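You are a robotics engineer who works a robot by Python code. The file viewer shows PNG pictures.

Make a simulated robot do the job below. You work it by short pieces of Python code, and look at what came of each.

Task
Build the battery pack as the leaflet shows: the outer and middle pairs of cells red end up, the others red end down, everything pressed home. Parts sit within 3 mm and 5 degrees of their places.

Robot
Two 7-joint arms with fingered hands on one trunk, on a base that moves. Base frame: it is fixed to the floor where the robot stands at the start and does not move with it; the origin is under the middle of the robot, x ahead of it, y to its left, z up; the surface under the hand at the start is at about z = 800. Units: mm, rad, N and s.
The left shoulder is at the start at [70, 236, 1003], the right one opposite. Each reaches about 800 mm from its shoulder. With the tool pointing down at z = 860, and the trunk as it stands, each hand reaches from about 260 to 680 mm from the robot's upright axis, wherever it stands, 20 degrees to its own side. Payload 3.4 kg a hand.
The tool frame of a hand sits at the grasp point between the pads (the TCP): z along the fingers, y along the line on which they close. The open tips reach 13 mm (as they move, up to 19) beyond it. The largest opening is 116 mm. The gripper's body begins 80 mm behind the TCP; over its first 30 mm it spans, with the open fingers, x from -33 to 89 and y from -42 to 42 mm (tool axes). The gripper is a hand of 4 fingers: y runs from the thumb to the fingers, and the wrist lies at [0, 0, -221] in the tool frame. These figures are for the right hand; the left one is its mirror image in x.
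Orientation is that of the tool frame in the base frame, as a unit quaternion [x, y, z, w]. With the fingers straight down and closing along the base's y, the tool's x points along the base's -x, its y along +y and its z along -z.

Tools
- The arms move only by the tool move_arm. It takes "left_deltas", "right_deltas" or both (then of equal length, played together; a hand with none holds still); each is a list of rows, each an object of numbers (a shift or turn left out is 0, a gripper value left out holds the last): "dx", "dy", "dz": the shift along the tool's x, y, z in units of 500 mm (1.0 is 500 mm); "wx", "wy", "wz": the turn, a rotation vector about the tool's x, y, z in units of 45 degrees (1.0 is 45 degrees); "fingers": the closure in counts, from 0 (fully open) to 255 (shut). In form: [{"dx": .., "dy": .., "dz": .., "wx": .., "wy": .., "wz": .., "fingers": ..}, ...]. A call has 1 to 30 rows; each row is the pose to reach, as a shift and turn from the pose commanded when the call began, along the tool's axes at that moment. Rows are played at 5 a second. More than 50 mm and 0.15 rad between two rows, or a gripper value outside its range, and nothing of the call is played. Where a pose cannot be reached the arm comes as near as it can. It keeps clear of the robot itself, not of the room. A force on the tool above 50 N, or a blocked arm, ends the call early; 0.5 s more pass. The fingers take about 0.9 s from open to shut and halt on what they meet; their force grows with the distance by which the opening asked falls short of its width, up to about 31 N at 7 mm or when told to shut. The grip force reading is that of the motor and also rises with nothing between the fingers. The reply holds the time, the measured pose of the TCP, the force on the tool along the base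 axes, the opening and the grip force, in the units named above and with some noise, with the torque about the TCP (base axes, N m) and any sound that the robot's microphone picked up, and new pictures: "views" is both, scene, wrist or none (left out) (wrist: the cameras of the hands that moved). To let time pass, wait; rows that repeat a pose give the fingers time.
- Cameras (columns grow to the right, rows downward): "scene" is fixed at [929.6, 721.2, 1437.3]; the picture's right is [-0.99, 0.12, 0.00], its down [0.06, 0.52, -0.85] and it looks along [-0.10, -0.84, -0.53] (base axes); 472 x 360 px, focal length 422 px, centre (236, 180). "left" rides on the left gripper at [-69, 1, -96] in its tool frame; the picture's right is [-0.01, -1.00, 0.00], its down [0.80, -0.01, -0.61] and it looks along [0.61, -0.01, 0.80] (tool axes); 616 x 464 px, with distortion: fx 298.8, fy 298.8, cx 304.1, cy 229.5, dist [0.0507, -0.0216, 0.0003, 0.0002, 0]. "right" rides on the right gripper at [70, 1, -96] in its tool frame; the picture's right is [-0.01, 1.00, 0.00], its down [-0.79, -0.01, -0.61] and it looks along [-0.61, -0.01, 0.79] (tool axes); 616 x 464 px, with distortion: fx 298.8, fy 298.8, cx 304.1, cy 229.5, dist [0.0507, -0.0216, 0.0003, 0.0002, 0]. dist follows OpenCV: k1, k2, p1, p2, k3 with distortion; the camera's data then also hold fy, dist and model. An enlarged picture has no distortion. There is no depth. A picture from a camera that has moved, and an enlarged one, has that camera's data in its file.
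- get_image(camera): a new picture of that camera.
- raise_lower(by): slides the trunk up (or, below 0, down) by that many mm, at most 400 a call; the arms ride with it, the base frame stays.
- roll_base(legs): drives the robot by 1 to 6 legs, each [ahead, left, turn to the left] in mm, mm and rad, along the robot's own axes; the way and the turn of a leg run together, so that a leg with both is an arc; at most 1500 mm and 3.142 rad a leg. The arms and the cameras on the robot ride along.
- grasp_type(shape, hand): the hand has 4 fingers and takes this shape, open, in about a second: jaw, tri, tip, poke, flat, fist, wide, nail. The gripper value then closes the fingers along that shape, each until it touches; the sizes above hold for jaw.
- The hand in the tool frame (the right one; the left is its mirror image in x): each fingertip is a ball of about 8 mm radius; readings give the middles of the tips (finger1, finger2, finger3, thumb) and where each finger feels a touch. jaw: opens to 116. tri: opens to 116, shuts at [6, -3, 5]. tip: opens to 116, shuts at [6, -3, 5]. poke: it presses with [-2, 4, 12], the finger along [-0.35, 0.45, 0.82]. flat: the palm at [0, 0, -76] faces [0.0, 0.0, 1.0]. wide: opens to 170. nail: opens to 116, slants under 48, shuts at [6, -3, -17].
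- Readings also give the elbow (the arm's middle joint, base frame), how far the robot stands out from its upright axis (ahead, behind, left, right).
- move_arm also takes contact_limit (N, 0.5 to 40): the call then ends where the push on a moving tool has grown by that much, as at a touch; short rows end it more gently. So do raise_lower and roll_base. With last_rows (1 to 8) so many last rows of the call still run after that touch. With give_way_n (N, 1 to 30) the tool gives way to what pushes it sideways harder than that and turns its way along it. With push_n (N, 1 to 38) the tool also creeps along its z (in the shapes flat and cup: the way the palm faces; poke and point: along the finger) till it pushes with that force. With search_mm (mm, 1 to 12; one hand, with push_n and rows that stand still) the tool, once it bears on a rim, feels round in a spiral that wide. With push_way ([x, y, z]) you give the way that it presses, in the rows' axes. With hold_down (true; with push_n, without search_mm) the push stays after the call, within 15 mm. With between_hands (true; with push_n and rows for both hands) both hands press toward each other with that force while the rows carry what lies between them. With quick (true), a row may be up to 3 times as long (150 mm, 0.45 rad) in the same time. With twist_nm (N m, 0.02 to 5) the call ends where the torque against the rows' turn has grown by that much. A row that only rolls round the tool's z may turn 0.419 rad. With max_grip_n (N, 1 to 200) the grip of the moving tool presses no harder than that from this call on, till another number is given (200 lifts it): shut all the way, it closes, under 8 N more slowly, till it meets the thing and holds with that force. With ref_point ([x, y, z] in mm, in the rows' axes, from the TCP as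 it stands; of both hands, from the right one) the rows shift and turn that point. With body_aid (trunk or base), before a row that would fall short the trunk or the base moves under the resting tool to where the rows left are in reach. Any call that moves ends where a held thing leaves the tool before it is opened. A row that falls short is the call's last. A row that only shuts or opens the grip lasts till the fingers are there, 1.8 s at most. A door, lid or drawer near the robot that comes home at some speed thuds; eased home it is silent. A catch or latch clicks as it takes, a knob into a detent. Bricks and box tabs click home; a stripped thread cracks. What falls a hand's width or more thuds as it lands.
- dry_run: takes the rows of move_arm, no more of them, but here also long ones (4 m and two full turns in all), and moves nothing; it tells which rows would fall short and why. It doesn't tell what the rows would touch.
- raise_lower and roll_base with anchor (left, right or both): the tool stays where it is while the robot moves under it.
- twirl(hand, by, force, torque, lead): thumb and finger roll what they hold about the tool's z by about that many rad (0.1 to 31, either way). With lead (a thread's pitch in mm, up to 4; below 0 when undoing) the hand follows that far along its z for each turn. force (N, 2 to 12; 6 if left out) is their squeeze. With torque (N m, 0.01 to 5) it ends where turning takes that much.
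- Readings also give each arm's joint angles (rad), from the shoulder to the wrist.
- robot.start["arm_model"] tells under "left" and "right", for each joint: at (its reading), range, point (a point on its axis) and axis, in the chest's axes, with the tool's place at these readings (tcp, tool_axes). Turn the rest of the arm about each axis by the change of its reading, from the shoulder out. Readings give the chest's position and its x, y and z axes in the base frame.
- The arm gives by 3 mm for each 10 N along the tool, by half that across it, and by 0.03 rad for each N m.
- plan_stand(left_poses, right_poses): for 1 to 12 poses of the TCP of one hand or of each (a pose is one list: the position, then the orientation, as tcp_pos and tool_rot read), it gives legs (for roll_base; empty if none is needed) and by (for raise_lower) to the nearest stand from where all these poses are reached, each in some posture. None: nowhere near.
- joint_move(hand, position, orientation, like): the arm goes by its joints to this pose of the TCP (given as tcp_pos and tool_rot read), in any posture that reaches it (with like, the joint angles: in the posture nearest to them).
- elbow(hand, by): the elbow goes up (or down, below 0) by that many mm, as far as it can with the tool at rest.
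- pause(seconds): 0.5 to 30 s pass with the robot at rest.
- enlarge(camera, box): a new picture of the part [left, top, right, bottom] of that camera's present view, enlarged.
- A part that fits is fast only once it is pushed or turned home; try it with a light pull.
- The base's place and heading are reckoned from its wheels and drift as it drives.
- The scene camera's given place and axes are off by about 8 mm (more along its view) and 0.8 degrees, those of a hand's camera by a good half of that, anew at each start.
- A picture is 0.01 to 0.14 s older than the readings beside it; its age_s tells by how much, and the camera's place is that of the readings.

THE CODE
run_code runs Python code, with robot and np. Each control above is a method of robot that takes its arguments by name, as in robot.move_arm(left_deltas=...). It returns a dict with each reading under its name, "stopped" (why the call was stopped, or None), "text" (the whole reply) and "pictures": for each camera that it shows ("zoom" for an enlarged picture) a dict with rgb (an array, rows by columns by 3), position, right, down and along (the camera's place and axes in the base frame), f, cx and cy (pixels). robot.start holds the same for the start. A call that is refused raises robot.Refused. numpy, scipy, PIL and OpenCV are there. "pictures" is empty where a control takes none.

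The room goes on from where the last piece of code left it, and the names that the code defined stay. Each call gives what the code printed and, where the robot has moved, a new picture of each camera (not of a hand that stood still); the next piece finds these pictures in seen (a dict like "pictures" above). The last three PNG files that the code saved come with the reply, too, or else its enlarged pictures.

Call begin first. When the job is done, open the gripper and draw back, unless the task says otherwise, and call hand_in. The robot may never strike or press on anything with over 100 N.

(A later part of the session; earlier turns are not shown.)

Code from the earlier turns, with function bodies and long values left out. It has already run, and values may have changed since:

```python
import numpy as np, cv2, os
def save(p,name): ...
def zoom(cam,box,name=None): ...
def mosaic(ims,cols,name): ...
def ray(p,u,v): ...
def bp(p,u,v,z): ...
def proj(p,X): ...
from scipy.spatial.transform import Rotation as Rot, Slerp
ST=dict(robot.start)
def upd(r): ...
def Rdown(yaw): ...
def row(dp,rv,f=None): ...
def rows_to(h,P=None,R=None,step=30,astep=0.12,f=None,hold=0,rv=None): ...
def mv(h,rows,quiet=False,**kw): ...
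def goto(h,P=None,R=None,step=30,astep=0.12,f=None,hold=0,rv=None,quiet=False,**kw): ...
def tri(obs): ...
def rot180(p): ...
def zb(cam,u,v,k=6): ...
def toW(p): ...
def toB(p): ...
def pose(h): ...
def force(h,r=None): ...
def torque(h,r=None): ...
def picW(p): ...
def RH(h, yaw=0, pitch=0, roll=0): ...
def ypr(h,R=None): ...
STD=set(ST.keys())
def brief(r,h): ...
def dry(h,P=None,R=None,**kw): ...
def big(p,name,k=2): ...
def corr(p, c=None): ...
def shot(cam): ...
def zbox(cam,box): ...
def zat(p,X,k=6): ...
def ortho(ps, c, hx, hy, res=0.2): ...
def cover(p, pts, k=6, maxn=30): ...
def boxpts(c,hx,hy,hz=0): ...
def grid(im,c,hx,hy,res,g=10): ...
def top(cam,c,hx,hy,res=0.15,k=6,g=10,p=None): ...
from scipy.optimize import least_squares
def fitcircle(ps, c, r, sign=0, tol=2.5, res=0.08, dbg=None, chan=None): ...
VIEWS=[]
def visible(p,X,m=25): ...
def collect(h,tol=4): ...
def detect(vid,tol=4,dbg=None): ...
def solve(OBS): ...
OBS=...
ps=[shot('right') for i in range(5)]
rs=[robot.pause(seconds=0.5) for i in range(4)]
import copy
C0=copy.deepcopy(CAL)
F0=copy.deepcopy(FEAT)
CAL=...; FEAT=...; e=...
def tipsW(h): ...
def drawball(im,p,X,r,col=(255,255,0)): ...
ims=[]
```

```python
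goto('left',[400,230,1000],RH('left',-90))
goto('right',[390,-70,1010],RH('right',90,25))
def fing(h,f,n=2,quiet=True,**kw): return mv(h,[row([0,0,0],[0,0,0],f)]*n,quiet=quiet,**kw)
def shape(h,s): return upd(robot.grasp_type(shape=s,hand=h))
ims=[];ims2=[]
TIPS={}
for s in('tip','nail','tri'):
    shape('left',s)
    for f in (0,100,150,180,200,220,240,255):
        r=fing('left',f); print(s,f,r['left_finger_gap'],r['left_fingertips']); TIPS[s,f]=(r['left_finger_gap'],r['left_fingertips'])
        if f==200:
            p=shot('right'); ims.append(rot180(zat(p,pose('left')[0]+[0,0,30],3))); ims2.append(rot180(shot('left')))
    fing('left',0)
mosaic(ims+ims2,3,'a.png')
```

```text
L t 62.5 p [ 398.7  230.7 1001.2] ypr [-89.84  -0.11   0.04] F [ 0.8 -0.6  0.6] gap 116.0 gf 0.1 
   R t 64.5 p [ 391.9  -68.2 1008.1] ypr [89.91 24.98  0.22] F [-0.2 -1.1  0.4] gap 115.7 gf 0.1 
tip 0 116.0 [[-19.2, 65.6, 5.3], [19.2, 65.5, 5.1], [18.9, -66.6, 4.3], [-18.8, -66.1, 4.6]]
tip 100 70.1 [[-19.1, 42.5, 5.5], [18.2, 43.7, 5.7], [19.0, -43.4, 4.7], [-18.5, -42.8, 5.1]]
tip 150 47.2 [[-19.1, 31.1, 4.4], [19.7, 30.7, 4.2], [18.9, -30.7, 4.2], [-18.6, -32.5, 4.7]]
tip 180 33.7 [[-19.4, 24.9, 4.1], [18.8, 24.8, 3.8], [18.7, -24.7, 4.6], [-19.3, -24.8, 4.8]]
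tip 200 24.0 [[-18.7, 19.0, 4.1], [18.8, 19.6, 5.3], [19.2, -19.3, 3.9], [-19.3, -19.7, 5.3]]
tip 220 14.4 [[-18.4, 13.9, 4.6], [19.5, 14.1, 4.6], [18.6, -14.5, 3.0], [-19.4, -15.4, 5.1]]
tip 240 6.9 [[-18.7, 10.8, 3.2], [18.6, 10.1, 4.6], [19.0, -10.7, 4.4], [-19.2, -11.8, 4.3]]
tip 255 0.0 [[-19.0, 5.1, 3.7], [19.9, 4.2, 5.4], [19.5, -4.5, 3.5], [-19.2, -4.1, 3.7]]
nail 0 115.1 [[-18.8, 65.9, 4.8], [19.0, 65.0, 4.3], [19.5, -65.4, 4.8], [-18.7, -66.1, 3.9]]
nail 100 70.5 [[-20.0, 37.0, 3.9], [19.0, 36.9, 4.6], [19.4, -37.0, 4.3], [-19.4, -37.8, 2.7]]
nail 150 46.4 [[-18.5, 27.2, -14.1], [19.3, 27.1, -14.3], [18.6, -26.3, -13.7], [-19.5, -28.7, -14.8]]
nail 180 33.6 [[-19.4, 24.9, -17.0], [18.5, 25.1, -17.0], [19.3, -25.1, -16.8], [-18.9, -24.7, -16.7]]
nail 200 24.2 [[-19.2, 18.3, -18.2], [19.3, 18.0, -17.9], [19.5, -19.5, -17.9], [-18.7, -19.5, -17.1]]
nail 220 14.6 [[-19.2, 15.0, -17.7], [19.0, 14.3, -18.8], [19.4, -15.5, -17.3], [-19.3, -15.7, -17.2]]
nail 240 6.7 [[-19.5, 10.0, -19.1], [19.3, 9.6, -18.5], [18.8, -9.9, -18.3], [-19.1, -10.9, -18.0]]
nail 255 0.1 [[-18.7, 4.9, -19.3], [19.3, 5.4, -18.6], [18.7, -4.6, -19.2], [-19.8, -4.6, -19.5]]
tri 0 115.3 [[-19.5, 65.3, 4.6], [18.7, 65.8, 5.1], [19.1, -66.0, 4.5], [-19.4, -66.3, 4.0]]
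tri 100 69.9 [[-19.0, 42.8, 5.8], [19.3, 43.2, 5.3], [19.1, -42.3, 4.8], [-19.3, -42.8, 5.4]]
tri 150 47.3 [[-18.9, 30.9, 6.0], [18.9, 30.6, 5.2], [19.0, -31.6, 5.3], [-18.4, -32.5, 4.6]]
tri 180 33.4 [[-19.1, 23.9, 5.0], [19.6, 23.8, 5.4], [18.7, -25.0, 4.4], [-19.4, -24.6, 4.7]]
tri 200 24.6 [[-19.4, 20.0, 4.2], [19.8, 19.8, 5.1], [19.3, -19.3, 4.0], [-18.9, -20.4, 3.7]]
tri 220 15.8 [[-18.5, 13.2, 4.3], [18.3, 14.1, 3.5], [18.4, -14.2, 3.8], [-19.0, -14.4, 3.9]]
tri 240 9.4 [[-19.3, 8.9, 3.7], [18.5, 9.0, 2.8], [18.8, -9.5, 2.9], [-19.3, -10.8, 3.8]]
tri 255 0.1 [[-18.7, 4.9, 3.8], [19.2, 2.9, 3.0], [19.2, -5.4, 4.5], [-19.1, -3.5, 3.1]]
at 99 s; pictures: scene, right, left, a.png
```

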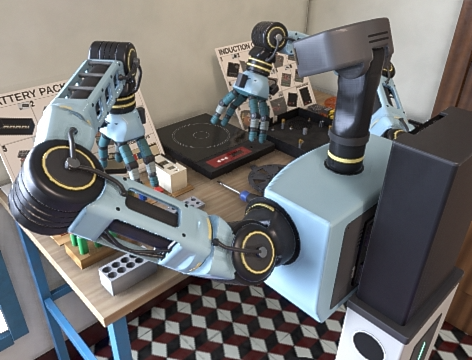

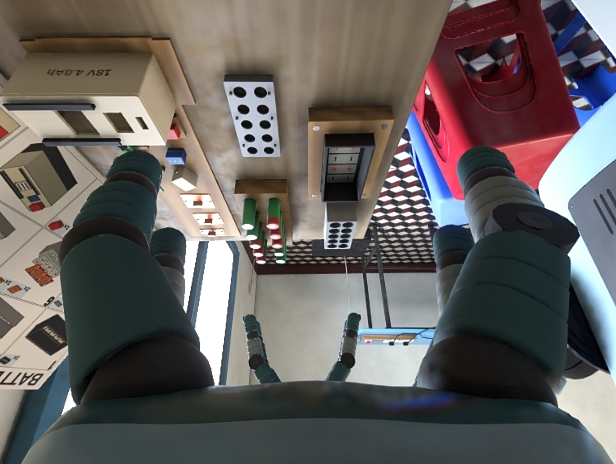

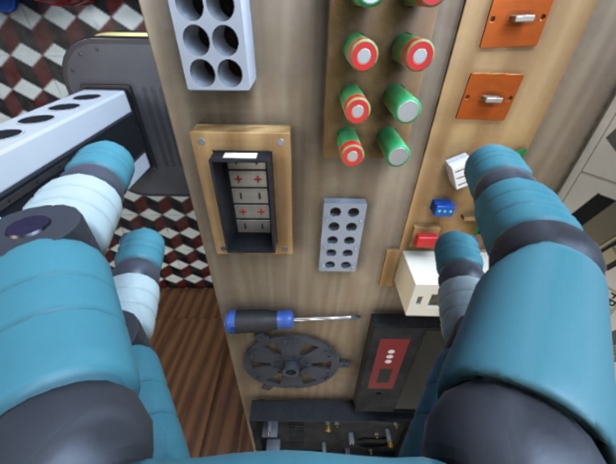

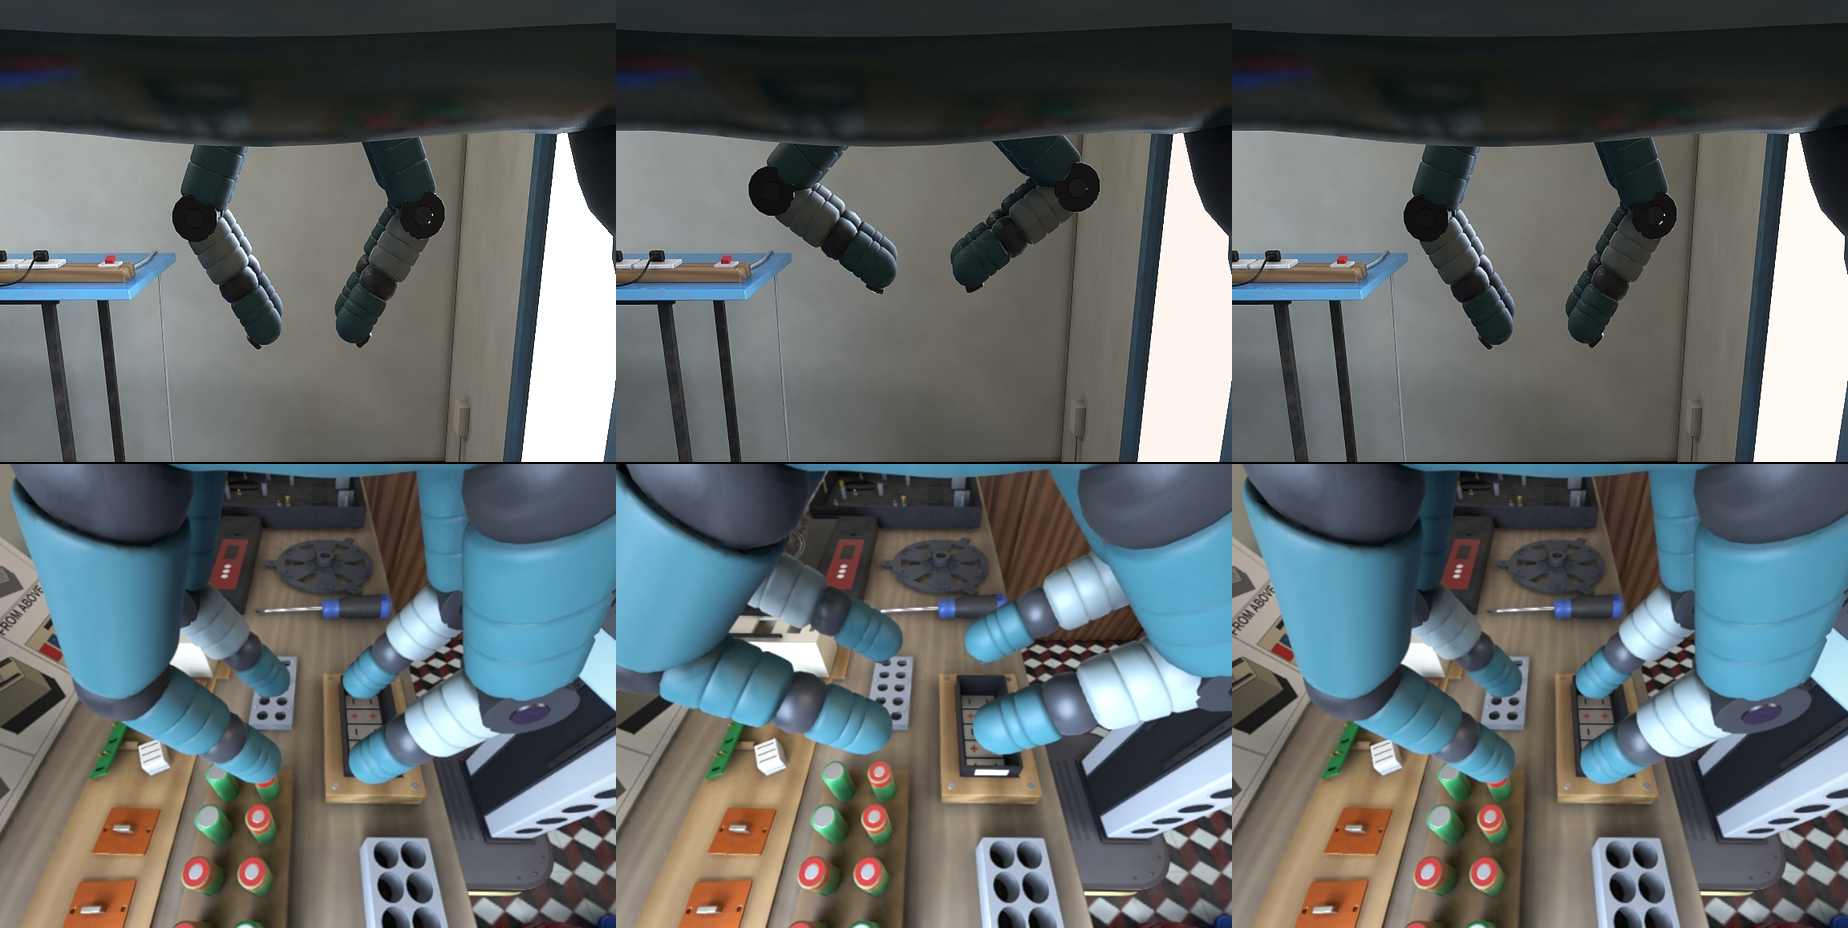

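```python
shape('left','jaw')
def solve2(OBS,extra=None):
    names=sorted(set(o[1] for o in OBS)); vids=sorted(set(o[0] for o in OBS))
    nF=3*len(names)
    x0=np.concatenate([CAL['left'],CAL['right']]+[FEAT[n][0] for n in names]+[np.zeros(6*len(vids))])
    pre=[]
    for vid,n,p,u,v,_,_ in OBS:
        q=corr(p,np.zeros(6)); pre.append((vids.index(vid),names.index(n),0 if p['cam']=='left' else 1,q['position'],np.stack([q['right'],q['down'],q['along']],1),(u-p['cx'])/p['f'],(v-p['cy'])/p['f'],VIEWS[vid]['pose'][0]+VIEWS[vid]['pose'][1].apply([0,0,-221])))
    vi,ni,ci,P,M,uu,vv,Wr=[np.array(a) for a in zip(*pre)]
    def res(x):
        C=x[:12].reshape(2,6)[ci]; X=x[12:12+nF].reshape(-1,3)[ni]; D=x[12+nF:].reshape(-1,6)
        X2=Rot.from_rotvec(D[vi,3:]).inv().apply(X-D[vi,:3]-Wr)+Wr
        Xc=np.einsum('nij,ni->nj',M,X2-P)-C[:,:3]; Xc=Rot.from_rotvec(C[:,3:]).inv().apply(Xc)
        e=np.stack([Xc[:,0]-uu*Xc[:,2],Xc[:,1]-vv*Xc[:,2]],1)/0.06
        pri=(D/np.array([.7,.7,.7,.003,.003,.003])).ravel()
        return np.concatenate([e.ravel(),pri,x[:12]/np.array([4,4,6,.008,.008,.008]*2)])
    s=least_squares(res,x0,loss='soft_l1',f_scale=2,x_scale='jac')
    CAL['left']=s.x[:6].copy(); CAL['right']=s.x[6:12].copy()
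    for i,n in enumerate(names): FEAT[n]=(s.x[12+3*i:][:3].copy(),)+FEAT[n][1:]
    cov=np.linalg.inv(s.jac.T@s.jac); sd=np.sqrt(np.diag(cov))
    print('rms',np.sqrt((s.fun[:2*len(OBS)]**2).mean())*.06)
    for k,h in enumerate(('left','right')): print(h,CAL[h][:3],np.degrees(CAL[h][3:]),'+-',sd[6*k:][:3],np.degrees(sd[6*k+3:][:3]))
    D=s.x[12+nF:].reshape(-1,6)
    for k,vid in enumerate(vids): VIEWS[vid]['D']=D[k]; print(vid,D[k,:3],np.degrees(D[k,3:]))
solve2(OBS)
for n,f in FEAT.items(): print(n,f[0])
def dv(V,p):
    D=V['D']; Wr=V['pose'][0]+V['pose'][1].apply([0,0,-221]); q=corr(p); R=Rot.from_rotvec(D[3:])
    q['position']=R.apply(q['position']-Wr)+Wr+D[:3]
    for k in('right','down','along'): q[k]=R.apply(q[k])
    return q
ims=[]
for vid in(3,8,10,13):
    V=VIEWS[vid]; ps=[dv(V,p) for p in V['pics']+[V['p']]]; c=[342,127,838]
    ims.append(grid(ortho(ps,c,40,65,.2),c,40,65,.2))
mosaic(ims,2,'a.png')
```

```text
rms 0.016163798969315
left [2.21 0.08 8.88] [ 0.44 -0.14 -0.13] +- [0.44 1.09 1.7 ] [0.08 0.13 0.17]
right [-2.32  0.88 -3.22] [0.07 0.05 0.06] +- [0.52 1.16 1.72] [0.08 0.13 0.17]
0 [ 0.2   0.4  -0.13] [-0.03 -0.03 -0.05]
1 [ 0.27 -0.16 -0.45] [ 0.11 -0.1  -0.02]
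2 [-0.76  0.99 -0.46] [ 0.03 -0.04 -0.04]
3 [-0.12  0.48 -0.45] [0.09 0.01 0.09]
4 [ 0.19 -0.13 -0.87] [-0.01 -0.03 -0.  ]
5 [0.31 1.02 1.18] [-0.01  0.05 -0.03]
6 [ 0.54 -0.44  0.37] [ 0.08 -0.13  0.  ]
7 [ 0.51 -0.23  0.98] [-0.11  0.01  0.04]
8 [ 0.26 -0.61 -0.37] [-0.07  0.01  0.04]
9 [-0.   -0.37 -0.13] [-0.05  0.09  0.02]
10 [-0.44 -0.8   0.42] [-0.03  0.02  0.01]
11 [-0.54 -0.4   0.5 ] [ 0.02  0.12 -0.03]
12 [-0.17  1.06 -0.5 ] [ 0.03 -0.01  0.01]
13 [-0.3  -0.41  0.18] [ 0.03  0.09 -0.05]
s1 [378.8  191.72 820.12]
s2 [306.09 191.45 820.12]
s3 [306.56  61.95 820.21]
s4 [379.27  62.24 819.96]
h00 [343.53 332.37 837.65]
h01 [323.12 332.13 837.67]
h10 [343.77 311.94 837.66]
h11 [323.34 311.7  837.68]
h20 [344.01 291.52 837.68]
h21 [323.59 291.27 837.69]
h30 [344.24 271.1  837.7 ]
h31 [323.83 270.86 837.72]
h40 [344.48 250.68 837.72]
h41 [324.07 250.44 837.73]
at 100 s; pictures: scene, a.png
```

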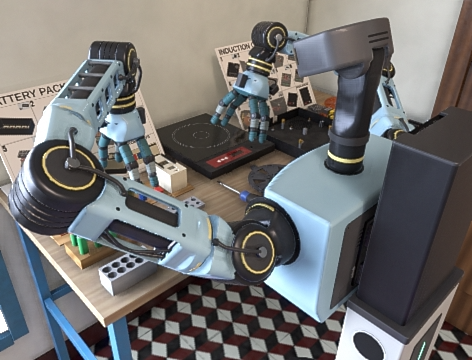

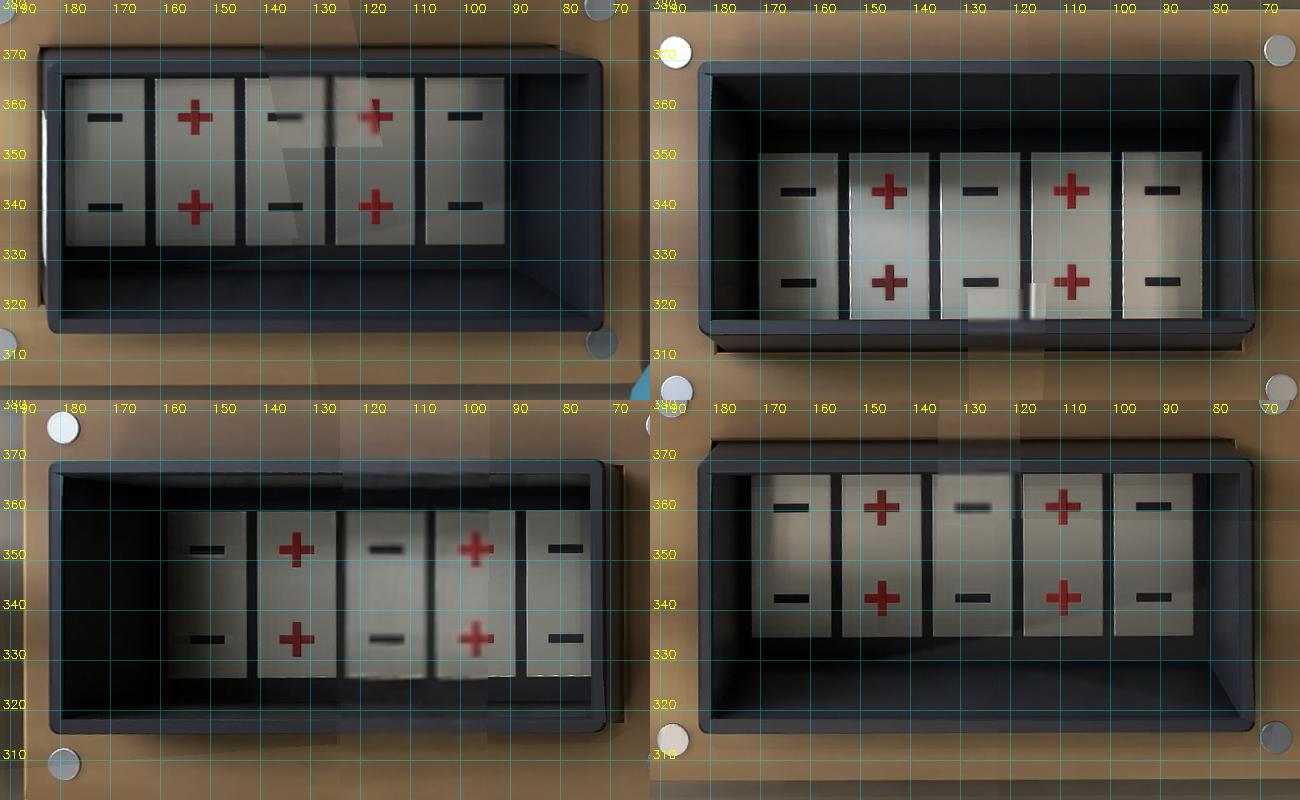

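```python
def applyD(D,Wr,p):
    q=dict(p); R=Rot.from_rotvec(D[3:]); q['position']=R.apply(q['position']-Wr)+Wr+D[:3]
    for k in('right','down','along'): q[k]=R.apply(q[k])
    return q
LOC={}
def getpics(p,feats,k=4,tol=3):
    pics=[]
    for n,(X,r,s) in feats.items():
        if not visible(p,X): continue
        def ok(q):
            uv=proj(q,boxpts(X,r+tol,r+tol)); return uv.min()>0 and uv[:,0].max()<616 and uv[:,1].max()<462
        if not any(ok(q) for q in pics): pics.append(zat(p,X,k))
    return pics
def locate(h,names,k=4,tol=3,dbg=None,qmin=0.6,verbose=True):
    p=shot(h); feats={n:FEAT[n] for n in names}; pics=getpics(p,feats,k,tol)
    P,R=pose(h); Wr=P+R.apply([0,0,-221]); obs=[]
    for n,(X,r,s) in feats.items():
        if not visible(p,X): continue
        f=fitcircle(pics,np.array(X,float),r,s,tol,dbg=dbg)
        if f['q']>qmin and abs(f['r']-r)<0.4: obs.append((n,f))
    def res(D):
        out=[]
        for n,f in obs:
            q=applyD(D,Wr,f['p']); X=FEAT[n][0]; d=(X-q['position'])@q['along']
            out+=list((proj(q,X)[0]-[f['u'],f['v']])/q['f']*d/0.06)
        return np.r_[out,D/np.array([.8,.8,.8,.002,.002,.002])]
    s=least_squares(res,np.zeros(6),loss='soft_l1',f_scale=2,x_scale=[1,1,1,.003,.003,.003]); D=s.x
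    Rd=Rot.from_rotvec(D[3:]); Pt=Rd.apply(P-Wr)+Wr+D[:3]
    LOC[h]=dict(D=D,Wr=Wr,off=Pt-P,Rd=Rd,p=applyD(D,Wr,p),pics=[applyD(D,Wr,q) for q in pics])
    if verbose: print('  loc',h,[n for n,f in obs],'rms %.3f'%(np.sqrt(np.mean(s.fun[:-6]**2))*.06 if obs else -1),'off',Pt-P,'rot',np.degrees(D[3:]),'true TCP',Pt)
    return LOC[h]
def tz(h,X,k=6):
    # localised zoom
    L=LOC[h]; z=zat(L['p'],X,k); return applyD(L['D'],L['Wr'],z)
def tcover(h,pts,k=6):
    L=LOC[h]; return [applyD(L['D'],L['Wr'],z) for z in cover(L['p'],pts,k)]
def settle(h,P,R,tol=0.25,atol=0.15,n=3,quiet=False,**kw):
    for i in range(n):
        p,Rr=pose(h)
        if np.linalg.norm(p-P)<tol and np.degrees((Rr.inv()*R).magnitude())<atol: break
        r=goto(h,P,R,quiet=True,**kw)
        if r['stopped']: print('STOP',r['stopped']); break
    if not quiet: brief(ST,h)
for n in FEAT:
    if n[0]=='s': FEAT[n]=(FEAT[n][0],3.38,0)
    else: FEAT[n]=(FEAT[n][0],9.26,1)
HN=[n for n in FEAT if n[0]=='h']; SN=['s1','s2','s3','s4']
HC=np.mean([FEAT[n][0] for n in HN],0); print(HC)
TC=np.array([342.68,126.84,838.]); TYAW=0.22
goto('left',[HC[0],HC[1],900],RH('left',-90+0.67),f=105)
settle('left',np.array([HC[0],HC[1],865]),RH('left',-90+0.67))
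L=locate('left',HN+SN)
goto('right',[343,-10,930],RH('right',90,20))
print(ST['left_fingertips'])
save(rot180(zat(shot('right'),[334,291,845],5)),'a.png')
```

```text
[333.8  291.4  837.69]
   L t 101.2 p [334.6 293.4 899.6] ypr [-89.48   0.04   0.11] F [ 0.9 -0.6  0.5] gap 68.0 gf 0.2 
   L t 103.4 p [334.2 291.1 864.8] ypr [-89.34  -0.07   0.15] F [0.5 0.4 0.5] gap 68.4 gf 0.1 
  loc left ['h00', 'h01', 'h10', 'h20', 'h30', 'h31', 'h40', 'h41', 's1', 's2'] rms 0.063 off [-0.16 -1.83  0.99] rot [-0.04 -0.09  0.02] true TCP [334.05 289.28 865.79]
   R t 104.9 p [343.  -10.8 930.4] ypr [89.89 20.    0.01] F [ 0.2 -0.2  0.3] gap 115.7 gf 0.1 
[[-19.4, 42.5, 5.6], [19.1, 41.3, 5.0], [19.3, -42.5, 5.1], [-18.9, -42.7, 5.0]]
at 105 s; pictures: scene, right, left, a.png
```

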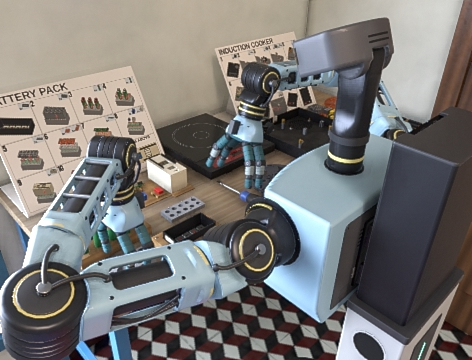

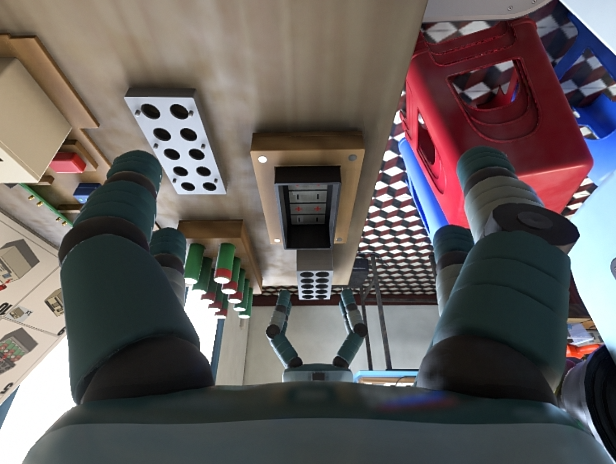

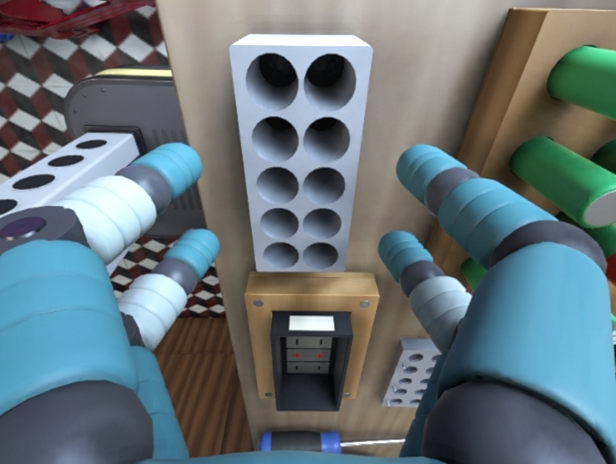

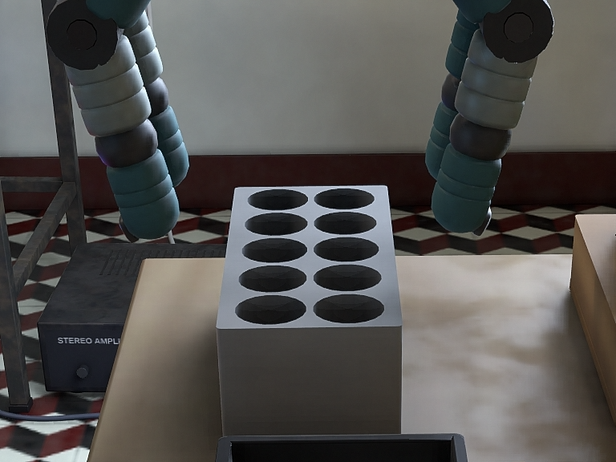

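```python
def true_pose(h):
    p,R=pose(h); return p+LOC[h]['off'], LOC[h]['Rd']*R
def tgo(h,P,R,step=30,**kw):
    # go to a 'true' pose using last localisation
    Pr=np.array(P,float)-LOC[h]['off']; Rr=LOC[h]['Rd'].inv()*R
    r=goto(h,Pr,Rr,step=step,quiet=True,**kw)
    if r['stopped']: brief(r,h); return r
    settle(h,Pr,Rr,**kw); return r
def ttips(h):
    p,R=true_pose(h); return p+R.apply(np.array(ST[h+'_fingertips']))
tgo('left',[HC[0],HC[1],836.5],RH('left',-90+0.67),step=10)
locate('left',HN+SN,tol=2); locate('right',SN+HN,k=6,tol=2)
z=tz('right',[334,272,838],6); im=z['rgb'].copy()
for X in ttips('left'): drawball(im,z,X,8)
save(cv2.resize(rot180(im),None,fx=2,fy=2),'a.png')
```

```text
L t 107.6 p [333.7 292.8 835.2] ypr [-88.97  -0.15  -0.07] F [-1.1 -0.3 -0.2] gap 68.4 gf 0.1 
  loc left ['h00', 'h10', 'h11', 'h20', 'h21', 'h31', 'h40', 's1', 's2'] rms 0.093 off [-0.29 -2.26  0.58] rot [-0.01 -0.04  0.14] true TCP [333.39 290.49 835.78]
  loc right ['s1', 's2', 's3', 's4', 'h00', 'h01', 'h10', 'h11', 'h20', 'h21', 'h30', 'h31', 'h40', 'h41'] rms 0.033 off [-0.92 -0.28 -0.85] rot [-0.04  0.1  -0.04] true TCP [342.3  -11.15 929.65]
at 108 s; pictures: scene, left, a.png
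```

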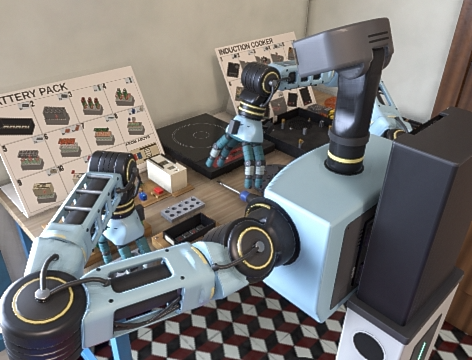

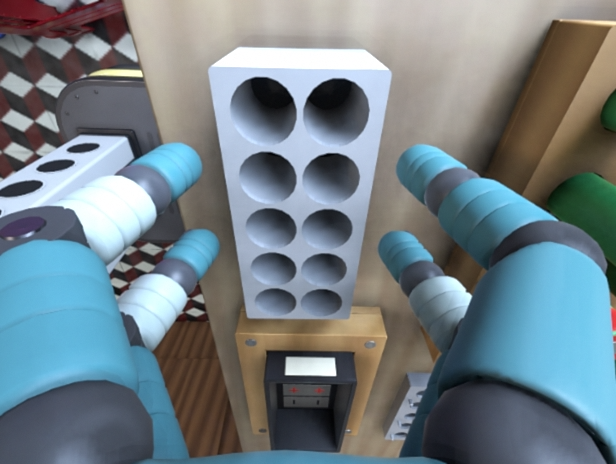

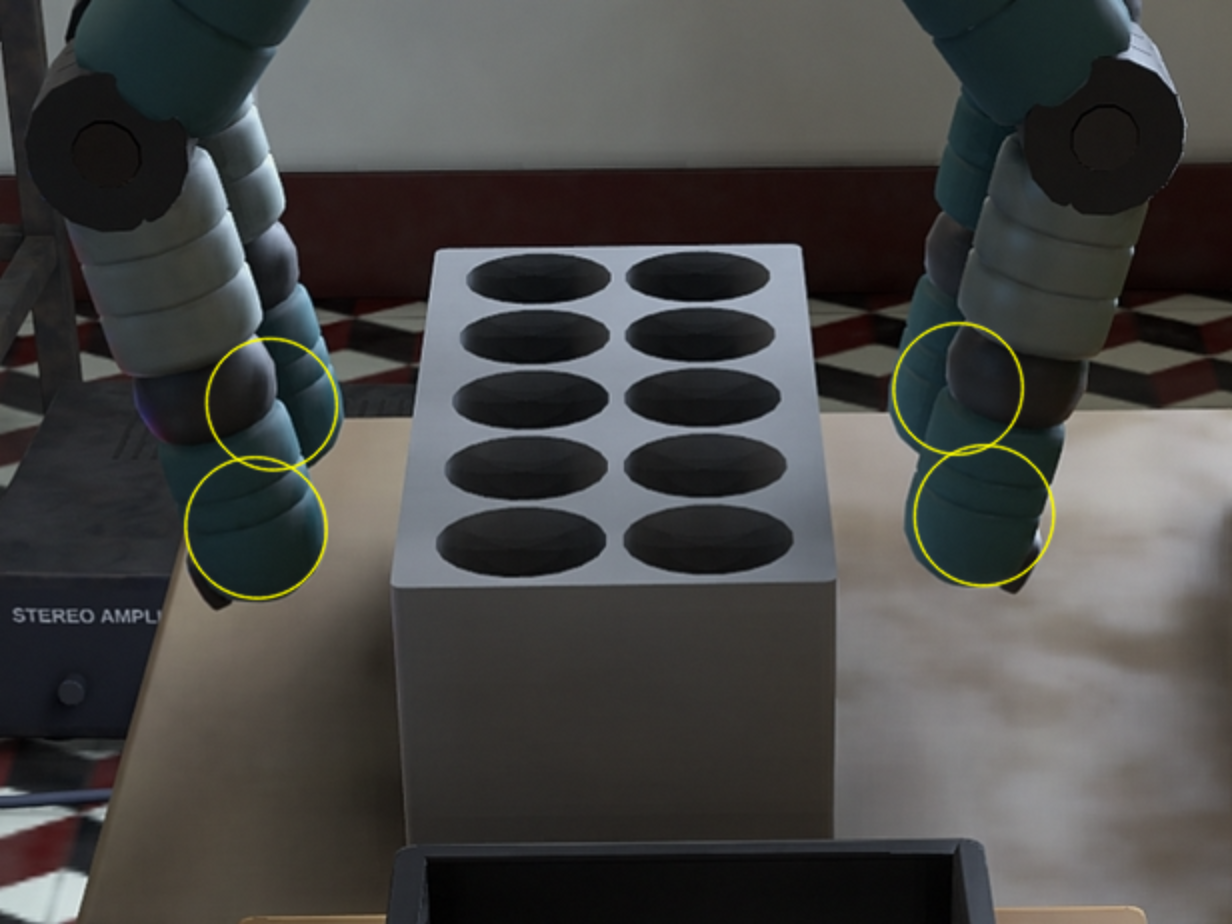

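```python
def wrow(h,d,w=(0,0,0),f=None):
    R=pose(h)[1]; return row(R.inv().apply(d),R.inv().apply(np.radians(w)),f)
for d in ([0,0,0],[0,0,0],[0.3,0,0],[0.3,0,0],[0.3,0,0],[-0.3,0,0],[-0.3,0,0],[-0.3,0,0],[0,0.5,0],[0,0.5,0],[0,0,0.5],[0,0,0.5]):
    p0=pose('left')[0]; a0=ypr('left'); mv('left',[wrow('left',d)],quiet=True); p1=pose('left')[0]; a1=ypr('left')
    upd(robot.pause(seconds=0.5))
    print(d,p1-p0,a1-a0,'| after pause',pose('left')[0]-p1,ypr('left')-a1)
brief(ST,'left')
```

```text
[0, 0, 0] [0. 0. 0.] [0.   0.04 0.11] | after pause [0. 0. 0.] [0. 0. 0.]
[0, 0, 0] [0. 0. 0.] [0. 0. 0.] | after pause [0. 0. 0.] [0. 0. 0.]
[0.3, 0, 0] [0. 0. 0.] [0. 0. 0.] | after pause [0. 0. 0.] [0. 0. 0.]
[0.3, 0, 0] [0. 0. 0.] [0. 0. 0.] | after pause [0. 0. 0.] [0. 0. 0.]
[0.3, 0, 0] [ 0.16 -0.12 -0.5 ] [-0.   -0.04 -0.11] | after pause [1.21 0.97 1.3 ] [0. 0. 0.]
[-0.3, 0, 0] [0. 0. 0.] [0.   0.04 0.11] | after pause [0. 0. 0.] [0. 0. 0.]
[-0.3, 0, 0] [0. 0. 0.] [0. 0. 0.] | after pause [0. 0. 0.] [0. 0. 0.]
[-0.3, 0, 0] [-1.73 -0.84 -0.3 ] [0. 0. 0.] | after pause [0. 0. 0.] [0. 0. 0.]
[0, 0.5, 0] [0. 0. 0.] [0. 0. 0.] | after pause [0. 0. 0.] [0. 0. 0.]
[0, 0.5, 0] [ 1.16  1.75 -0.3 ] [-0.   -0.04 -0.11] | after pause [ 0.08 -0.06  0.  ] [0.   0.04 0.11]
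[0, 0, 0.5] [0. 0. 0.] [0. 0. 0.] | after pause [0. 0. 0.] [0. 0. 0.]
[0, 0, 0.5] [-1.24 -0.33  1.1 ] [0. 0. 0.] | after pause [-0.06 -0.08  0.1 ] [0. 0. 0.]
   L t 118.1 p [333.3 294.  836.6] ypr [-88.97  -0.11   0.04] F [ 1.2 -0.5  0. ] gap 68.4 gf 0.1 
     > left_mean force: [0.09, -0.28, 0.1]
     > right_mean force: [0.26, -0.17, -0.17]
at 118 s; pictures: scene
```

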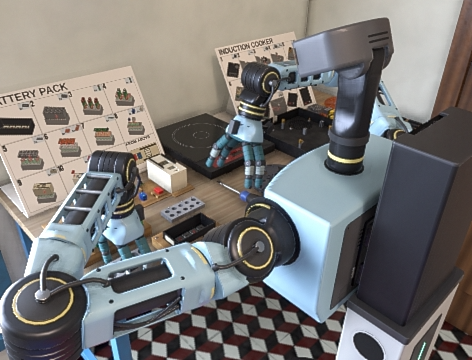

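```python
def tp(h,names,**kw):
    locate(h,names,verbose=False,**kw); p,R=true_pose(h); return p,ypr(h,R)
NN=['h00','h01','h10','h11','h20','h21','h30','h31','h40','h41','s1','s2']
p0,a0=tp('left',NN,k=3); print(p0,a0)
for d in ([0.3,0,0],[0.3,0,0],[-0.3,0,0],[0,-0.3,0],[0,0,-0.3],[0,0,20],[0,0,-20]):
    mv('left',[wrow('left',d)],quiet=True); p1,a1=tp('left',NN,k=3); print(d,p1-p0,a1-a0,'read',pose('left')[0]); p0,a0=p1,a1
print(p0,a0)
```

```text
[332.94 293.24 836.89] [-88.91  -0.17   0.03]
[0.3, 0, 0] [ 0.02  0.   -0.08] [-0.02  0.03  0.01] read [333.26 294.05 836.6 ]
[0.3, 0, 0] [-0.03  0.02  0.04] [ 0.   -0.02 -0.  ] read [333.26 294.05 836.6 ]
[-0.3, 0, 0] [-0.    0.02  0.01] [-0. -0. -0.] read [333.26 294.05 836.6 ]
[0, -0.3, 0] [ 0.01 -0.03 -0.05] [0.02 0.01 0.01] read [333.26 294.05 836.6 ]
[0, 0, -0.3] [-0.06 -0.07  0.01] [ 0.03 -0.02 -0.02] read [333.26 294.05 836.6 ]
[0, 0, 20] [ 1.61 -1.02 19.82] [-0.06  0.07  0.12] read [334.05 293.6  855.7 ]
[0, 0, -20] [ -0.11   0.94 -19.27] [-0.01 -0.06 -0.14] read [335.32 294.65 836.6 ]
[334.38 293.1  837.38] [-88.95  -0.16   0.01]
at 121 s; pictures: scene, 387_zoom.png, 388_zoom.png, 389_zoom.png
```

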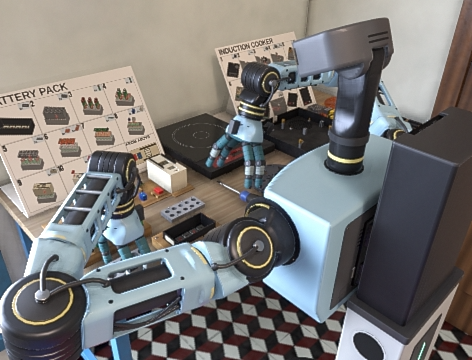

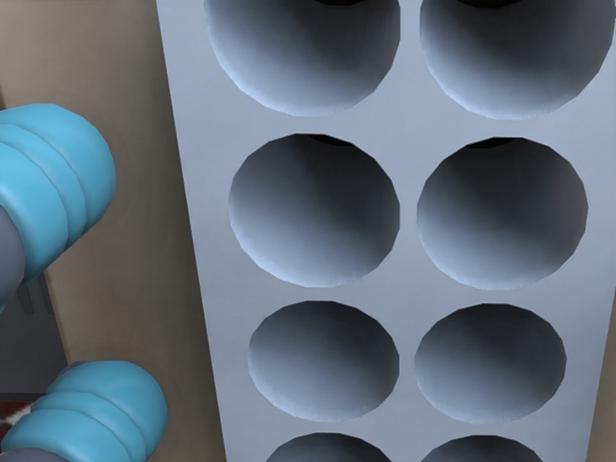

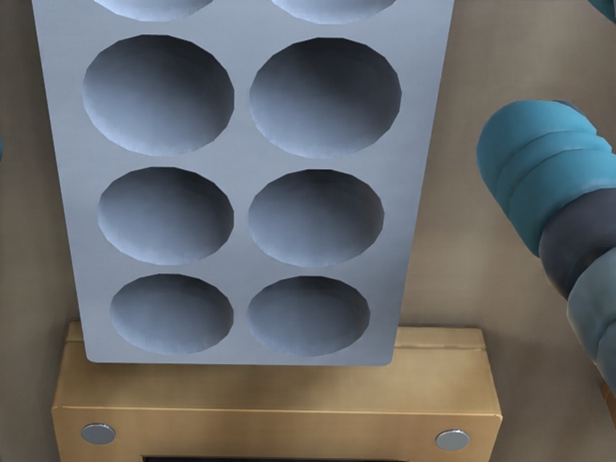

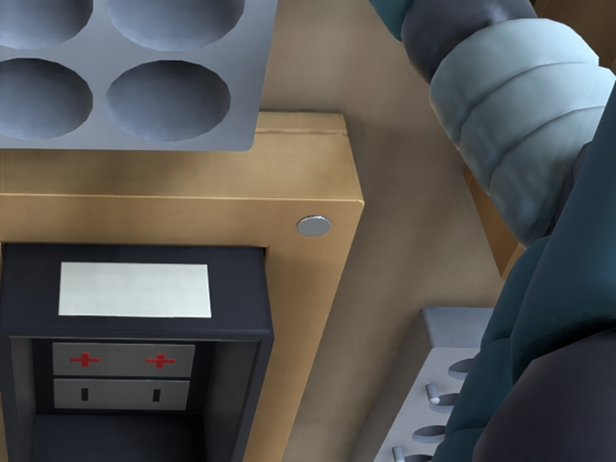

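```python
CMD={h:pose(h) for h in('left','right')}
def cpose(h): return CMD[h]
def rows_to(h,P=None,R=None,step=30,astep=0.12,f=None,hold=0,rv=None):
    p0,R0=CMD[h]
    P=p0 if P is None else np.array(P,float)
    dp=R0.inv().apply(P-p0)
    if rv is None: rv=np.zeros(3) if R is None else (R0.inv()*R).as_rotvec()
    n=int(max(1,np.ceil(np.linalg.norm(dp)/step),np.ceil(np.linalg.norm(rv)/astep)))
    n=min(n,30-hold)
    rows=[row(dp*k/n,np.array(rv)*k/n,f) for k in range(1,n+1)]
    return rows+[rows[-1]]*hold
def wrow(h,d,w=(0,0,0),f=None):
    R=CMD[h][1]; return row(R.inv().apply(d),R.inv().apply(np.radians(w)),f)
def mv(h,rows,quiet=False,alpha=0.3,**kw):
    r=upd(robot.move_arm(**{h+'_deltas':rows},**kw))
    l=rows[-1]; p0,R0=CMD[h]; d=np.array([l.get(k,0) for k in('dx','dy','dz')])*500; w=np.array([l.get(k,0) for k in('wx','wy','wz')])*np.pi/4
    R=R0*Rot.from_rotvec(w); P=p0+R0.apply(d)
    if 'ref_point' in kw: rp=np.array(kw['ref_point'],float); P=P+R0.apply(rp)-R.apply(rp)
    pm,Rm=pose(h)
    special=r['stopped'] or any(k in kw for k in('push_n','give_way_n','search_mm'))
    if special: CMD[h]=(pm,Rm)
    else:
        loaded=np.linalg.norm(force(h))>3.5
        if np.linalg.norm(pm-P)>4 and not loaded: print('   (pose differs from command by',pm-P,')'); CMD[h]=(pm,Rm)
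        elif (np.linalg.norm(d)>1.5 or np.linalg.norm(w)>.02) and not loaded: CMD[h]=(P+alpha*(pm-P),R*Rot.from_rotvec(alpha*(R.inv()*Rm).as_rotvec()))
        else: CMD[h]=(P,R)
    if not quiet or r['stopped'] or 'sound' in r['text'] or 'heard' in r['text']: brief(r,h)
    return r
def rel(h,d,w=None,step=30,**kw):
    P,R=CMD[h]; return goto(h,P+np.array(d,float),R if w is None else Rot.from_rotvec(np.radians(w))*R,step=step,**kw)
STD|={'left_mean force','right_mean force'}
rel('left',[-0.5,-1.7,-0.7],[0,0,-0.3])
r=fing('left',255,n=4,quiet=False,max_grip_n=15); print(r['text'])
rel('left',[0,0,12],step=4)
rel('left',[0,0,50],step=15)
upd(robot.pause(seconds=1)); print(ST['left_mean force'],ST['left_torque'])
```

```text
L t 121.6 p [334.2 292.6 835.2] ypr [-89.48  -0.14  -0.07] F [ 0.7  0.1 -0.3] gap 68.4 gf 0.0 
   L t 123.7 p [334.3 292.6 835.1] ypr [-89.48  -0.14  -0.07] F [-1.3 -0.3 -0.1] gap 43.1 gf 14.7 
     > left_touch: [[-19.6, 24.9, 5.6], [18.7, 24.7, 4.8], [18.5, -23.4, 4.3], [-18.7, -22.7, 3.6]]
clock: 123.7
left_tcp_pos: [1051.3, 70.5, 835.1]
left_tool_rot: [-0.316, 0.949, 0.001, 0.001]
left_ft_force: [-1.0, 0.9, -0.1]
left_mean force: [0.06, 0.21, 0.12]
left_torque: [-0.08, 0.02, 0.0]
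left_finger_gap: 43.1
left_finger_force: 14.7
left_shape: jaw
left_fingertips: [[-19.1, 30.0, 5.7], [19.3, 30.4, 4.5], [18.6, -28.6, 4.0], [-19.0, -27.9, 4.8]]
left_touch: [[-19.6, 24.9, 5.6], [18.7, 24.7, 4.8], [18.5, -23.4, 4.3], [-18.7, -22.7, 3.6]]
left_joint angles: [2.381, 1.475, -2.185, 2.375, -1.386, 1.653, 0.895]
left_elbow: [1098.1, 369.5, 1026.5]
right_tcp_pos: [812.1, -116.3, 930.5]
right_tool_rot: [-0.306, 0.936, 0.054, 0.165]
right_ft_force: [0.6, 0.3, 1.0]
right_mean force: [0.11, -0.06, 0.1]
right_torque: [0.0, -0.02, 0.0]
right_finger_gap: 115.7
right_finger_force: 0.0
right_shape: jaw
right_fingertips: [[18.7, 65.6, 5.1], [-18.7, 66.0, 4.6], [-19.2, -65.5, 4.6], [18.8, -65.6, 4.3]]
right_joint angles: [2.044, 0.679, -1.571, 2.115, -1.061, 1.285, 1.45]
right_elbow: [470.0, -286.5, 1108.4]
left joints allow a turn about the tool's z of: [3.84, -2.094]
trunk travel left (down, up): [-509.0, 431.0]
robot x, y, heading: [617.7, 166.6, -0.937]
stands out: [416.0, 263.0, 574.0, 444.0]
chest position: [622.2, 163.3, 1003.0]
chest axes: [[0.5922, -0.8058, -0.002], [0.8058, 0.5922, -0.0008], [0.0019, -0.0012, 1.0]]
   L t 124.9 p [332.9 292.  846.9] ypr [-89.48  -0.11   0.04] F [0.4 0.8 0.2] gap 43.1 gf 15.1 
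     > left_touch: [[-18.6, 25.3, 4.8], [19.0, 24.9, 5.0], [19.2, -22.8, 4.5], [-18.1, -23.0, 4.1]]
   L t 126.2 p [333.1 292.5 898.3] ypr [-89.48  -0.     0.  ] F [ 0.2 -0.1 -0.2] gap 43.1 gf 14.9 
     > left_touch: [[-18.9, 24.8, 5.4], [19.2, 25.7, 5.1], [19.0, -23.0, 3.8], [-19.3, -23.1, 3.8]]
[-0.27, 0.15, -0.35] [0.0, 0.0, 0.01]
at 127 s; pictures: scene, left
```

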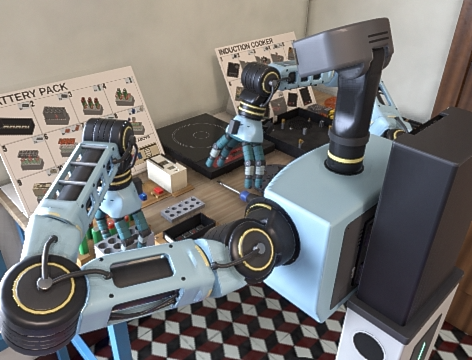

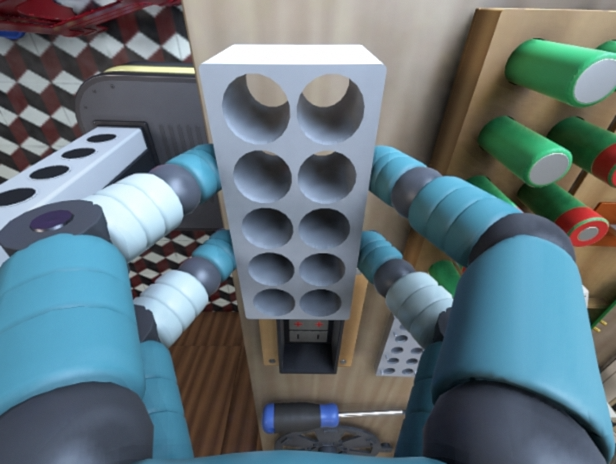

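```python
STD|={'left_touch','right_touch'}
PITCH=20.42
GRID=np.array([[a*PITCH/2,(2-i)*PITCH,0] for i in range(5) for a in(1,-1)])
def fitpose(picsets,model,r,P0,R0,sign=1,tol=2.5,dbg=None,prior=(3,.05),iters=2,qmin=.6):
    P,R=np.array(P0,float),R0
    for it in range(iters):
        obs=[]
        for pics in picsets:
            for m in model:
                X=P+R.apply(m); f=fitcircle(pics,X,r,sign,tol if it==0 else 1,dbg=dbg if it==iters-1 else None)
                if f['q']>qmin and abs(f['r']-r)<0.5: obs.append((m,f))
        def res(x):
            out=[]
            for m,f in obs:
                X=P+x[:3]+(Rot.from_rotvec(x[3:])*R).apply(m); q=f['p']; d=(X-q['position'])@q['along']
                out+=list((proj(q,X)[0]-[f['u'],f['v']])/q['f']*d/0.06)
            return np.r_[out,x[:3]/prior[0],x[3:]/prior[1]]
        s=least_squares(res,np.zeros(6),loss='soft_l1',f_scale=2,x_scale=[1,1,1,.02,.02,.02])
        P=P+s.x[:3]; R=Rot.from_rotvec(s.x[3:])*R
    print('  fitpose n',len(obs),'rms %.3f'%(np.sqrt(np.mean(s.fun[:-6]**2))*.06),P,'zyx',R.as_euler('ZYX',degrees=True))
    return P,R
p=shot('left'); Pt,Rt=pose('left')
c=Pt+[1,0,2]; pics=cover(p,boxpts(c,24,53),3)
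P,R=fitpose([pics],GRID,9.26,c,Rot.from_euler('z',0.67,degrees=True))
INH=(Rt.inv().apply(P-Pt),Rt.inv()*R); print(INH[0])
def tcp_for(Pobj,Robj,inh):
    Rt=Robj*inh[1].inv(); return np.array(Pobj,float)-Rt.apply(inh[0]),Rt
RT=Rot.from_euler('z',TYAW,degrees=True)
goto('right',[343,-50,930],RH('right',90,20))
Pg,Rg=tcp_for([TC[0],TC[1],838+38+20],RT,INH); print(Pg,ypr('left',Rg))
goto('left',Pg,Rg,step=25)
rel('left',[0,0,-15],step=8)
locate('left',SN); locate('right',SN)
```

```text
fitpose n 7 rms 0.021 [331.98 291.44 899.07] zyx [ 1.04 -0.42  0.35]
[ 1.21  1.15 -1.08]
   R t 128.1 p [342.3 -50.8 930.4] ypr [89.78 20.11 -0.01] F [-0.1  0.7  0.8] gap 115.7 gf 0.1 
[343.83 128.04 894.91] [-90.3    0.24  -0.38]
   L t 130.0 p [342.6 127.1 893.5] ypr [-90.57   0.33  -0.47] F [-0.3 -0.9 -0.8] gap 43.1 gf 15.1 
   L t 130.9 p [341.6 127.2 880.6] ypr [-90.42   0.37  -0.36] F [ 0.9 -0.2 -0.4] gap 42.3 gf 15.1 
  loc left [] rms -1.000 off [0. 0. 0.] rot [0. 0. 0.] true TCP [341.58 127.22 880.6 ]
  loc right ['s3', 's4'] rms 0.016 off [0.33 0.13 1.16] rot [ 0.05  0.02 -0.08] true TCP [342.78 -51.13 931.66]
at 131 s; pictures: scene, right, left, 407_zoom.png, 408_zoom.png, 409_zoom.png
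```

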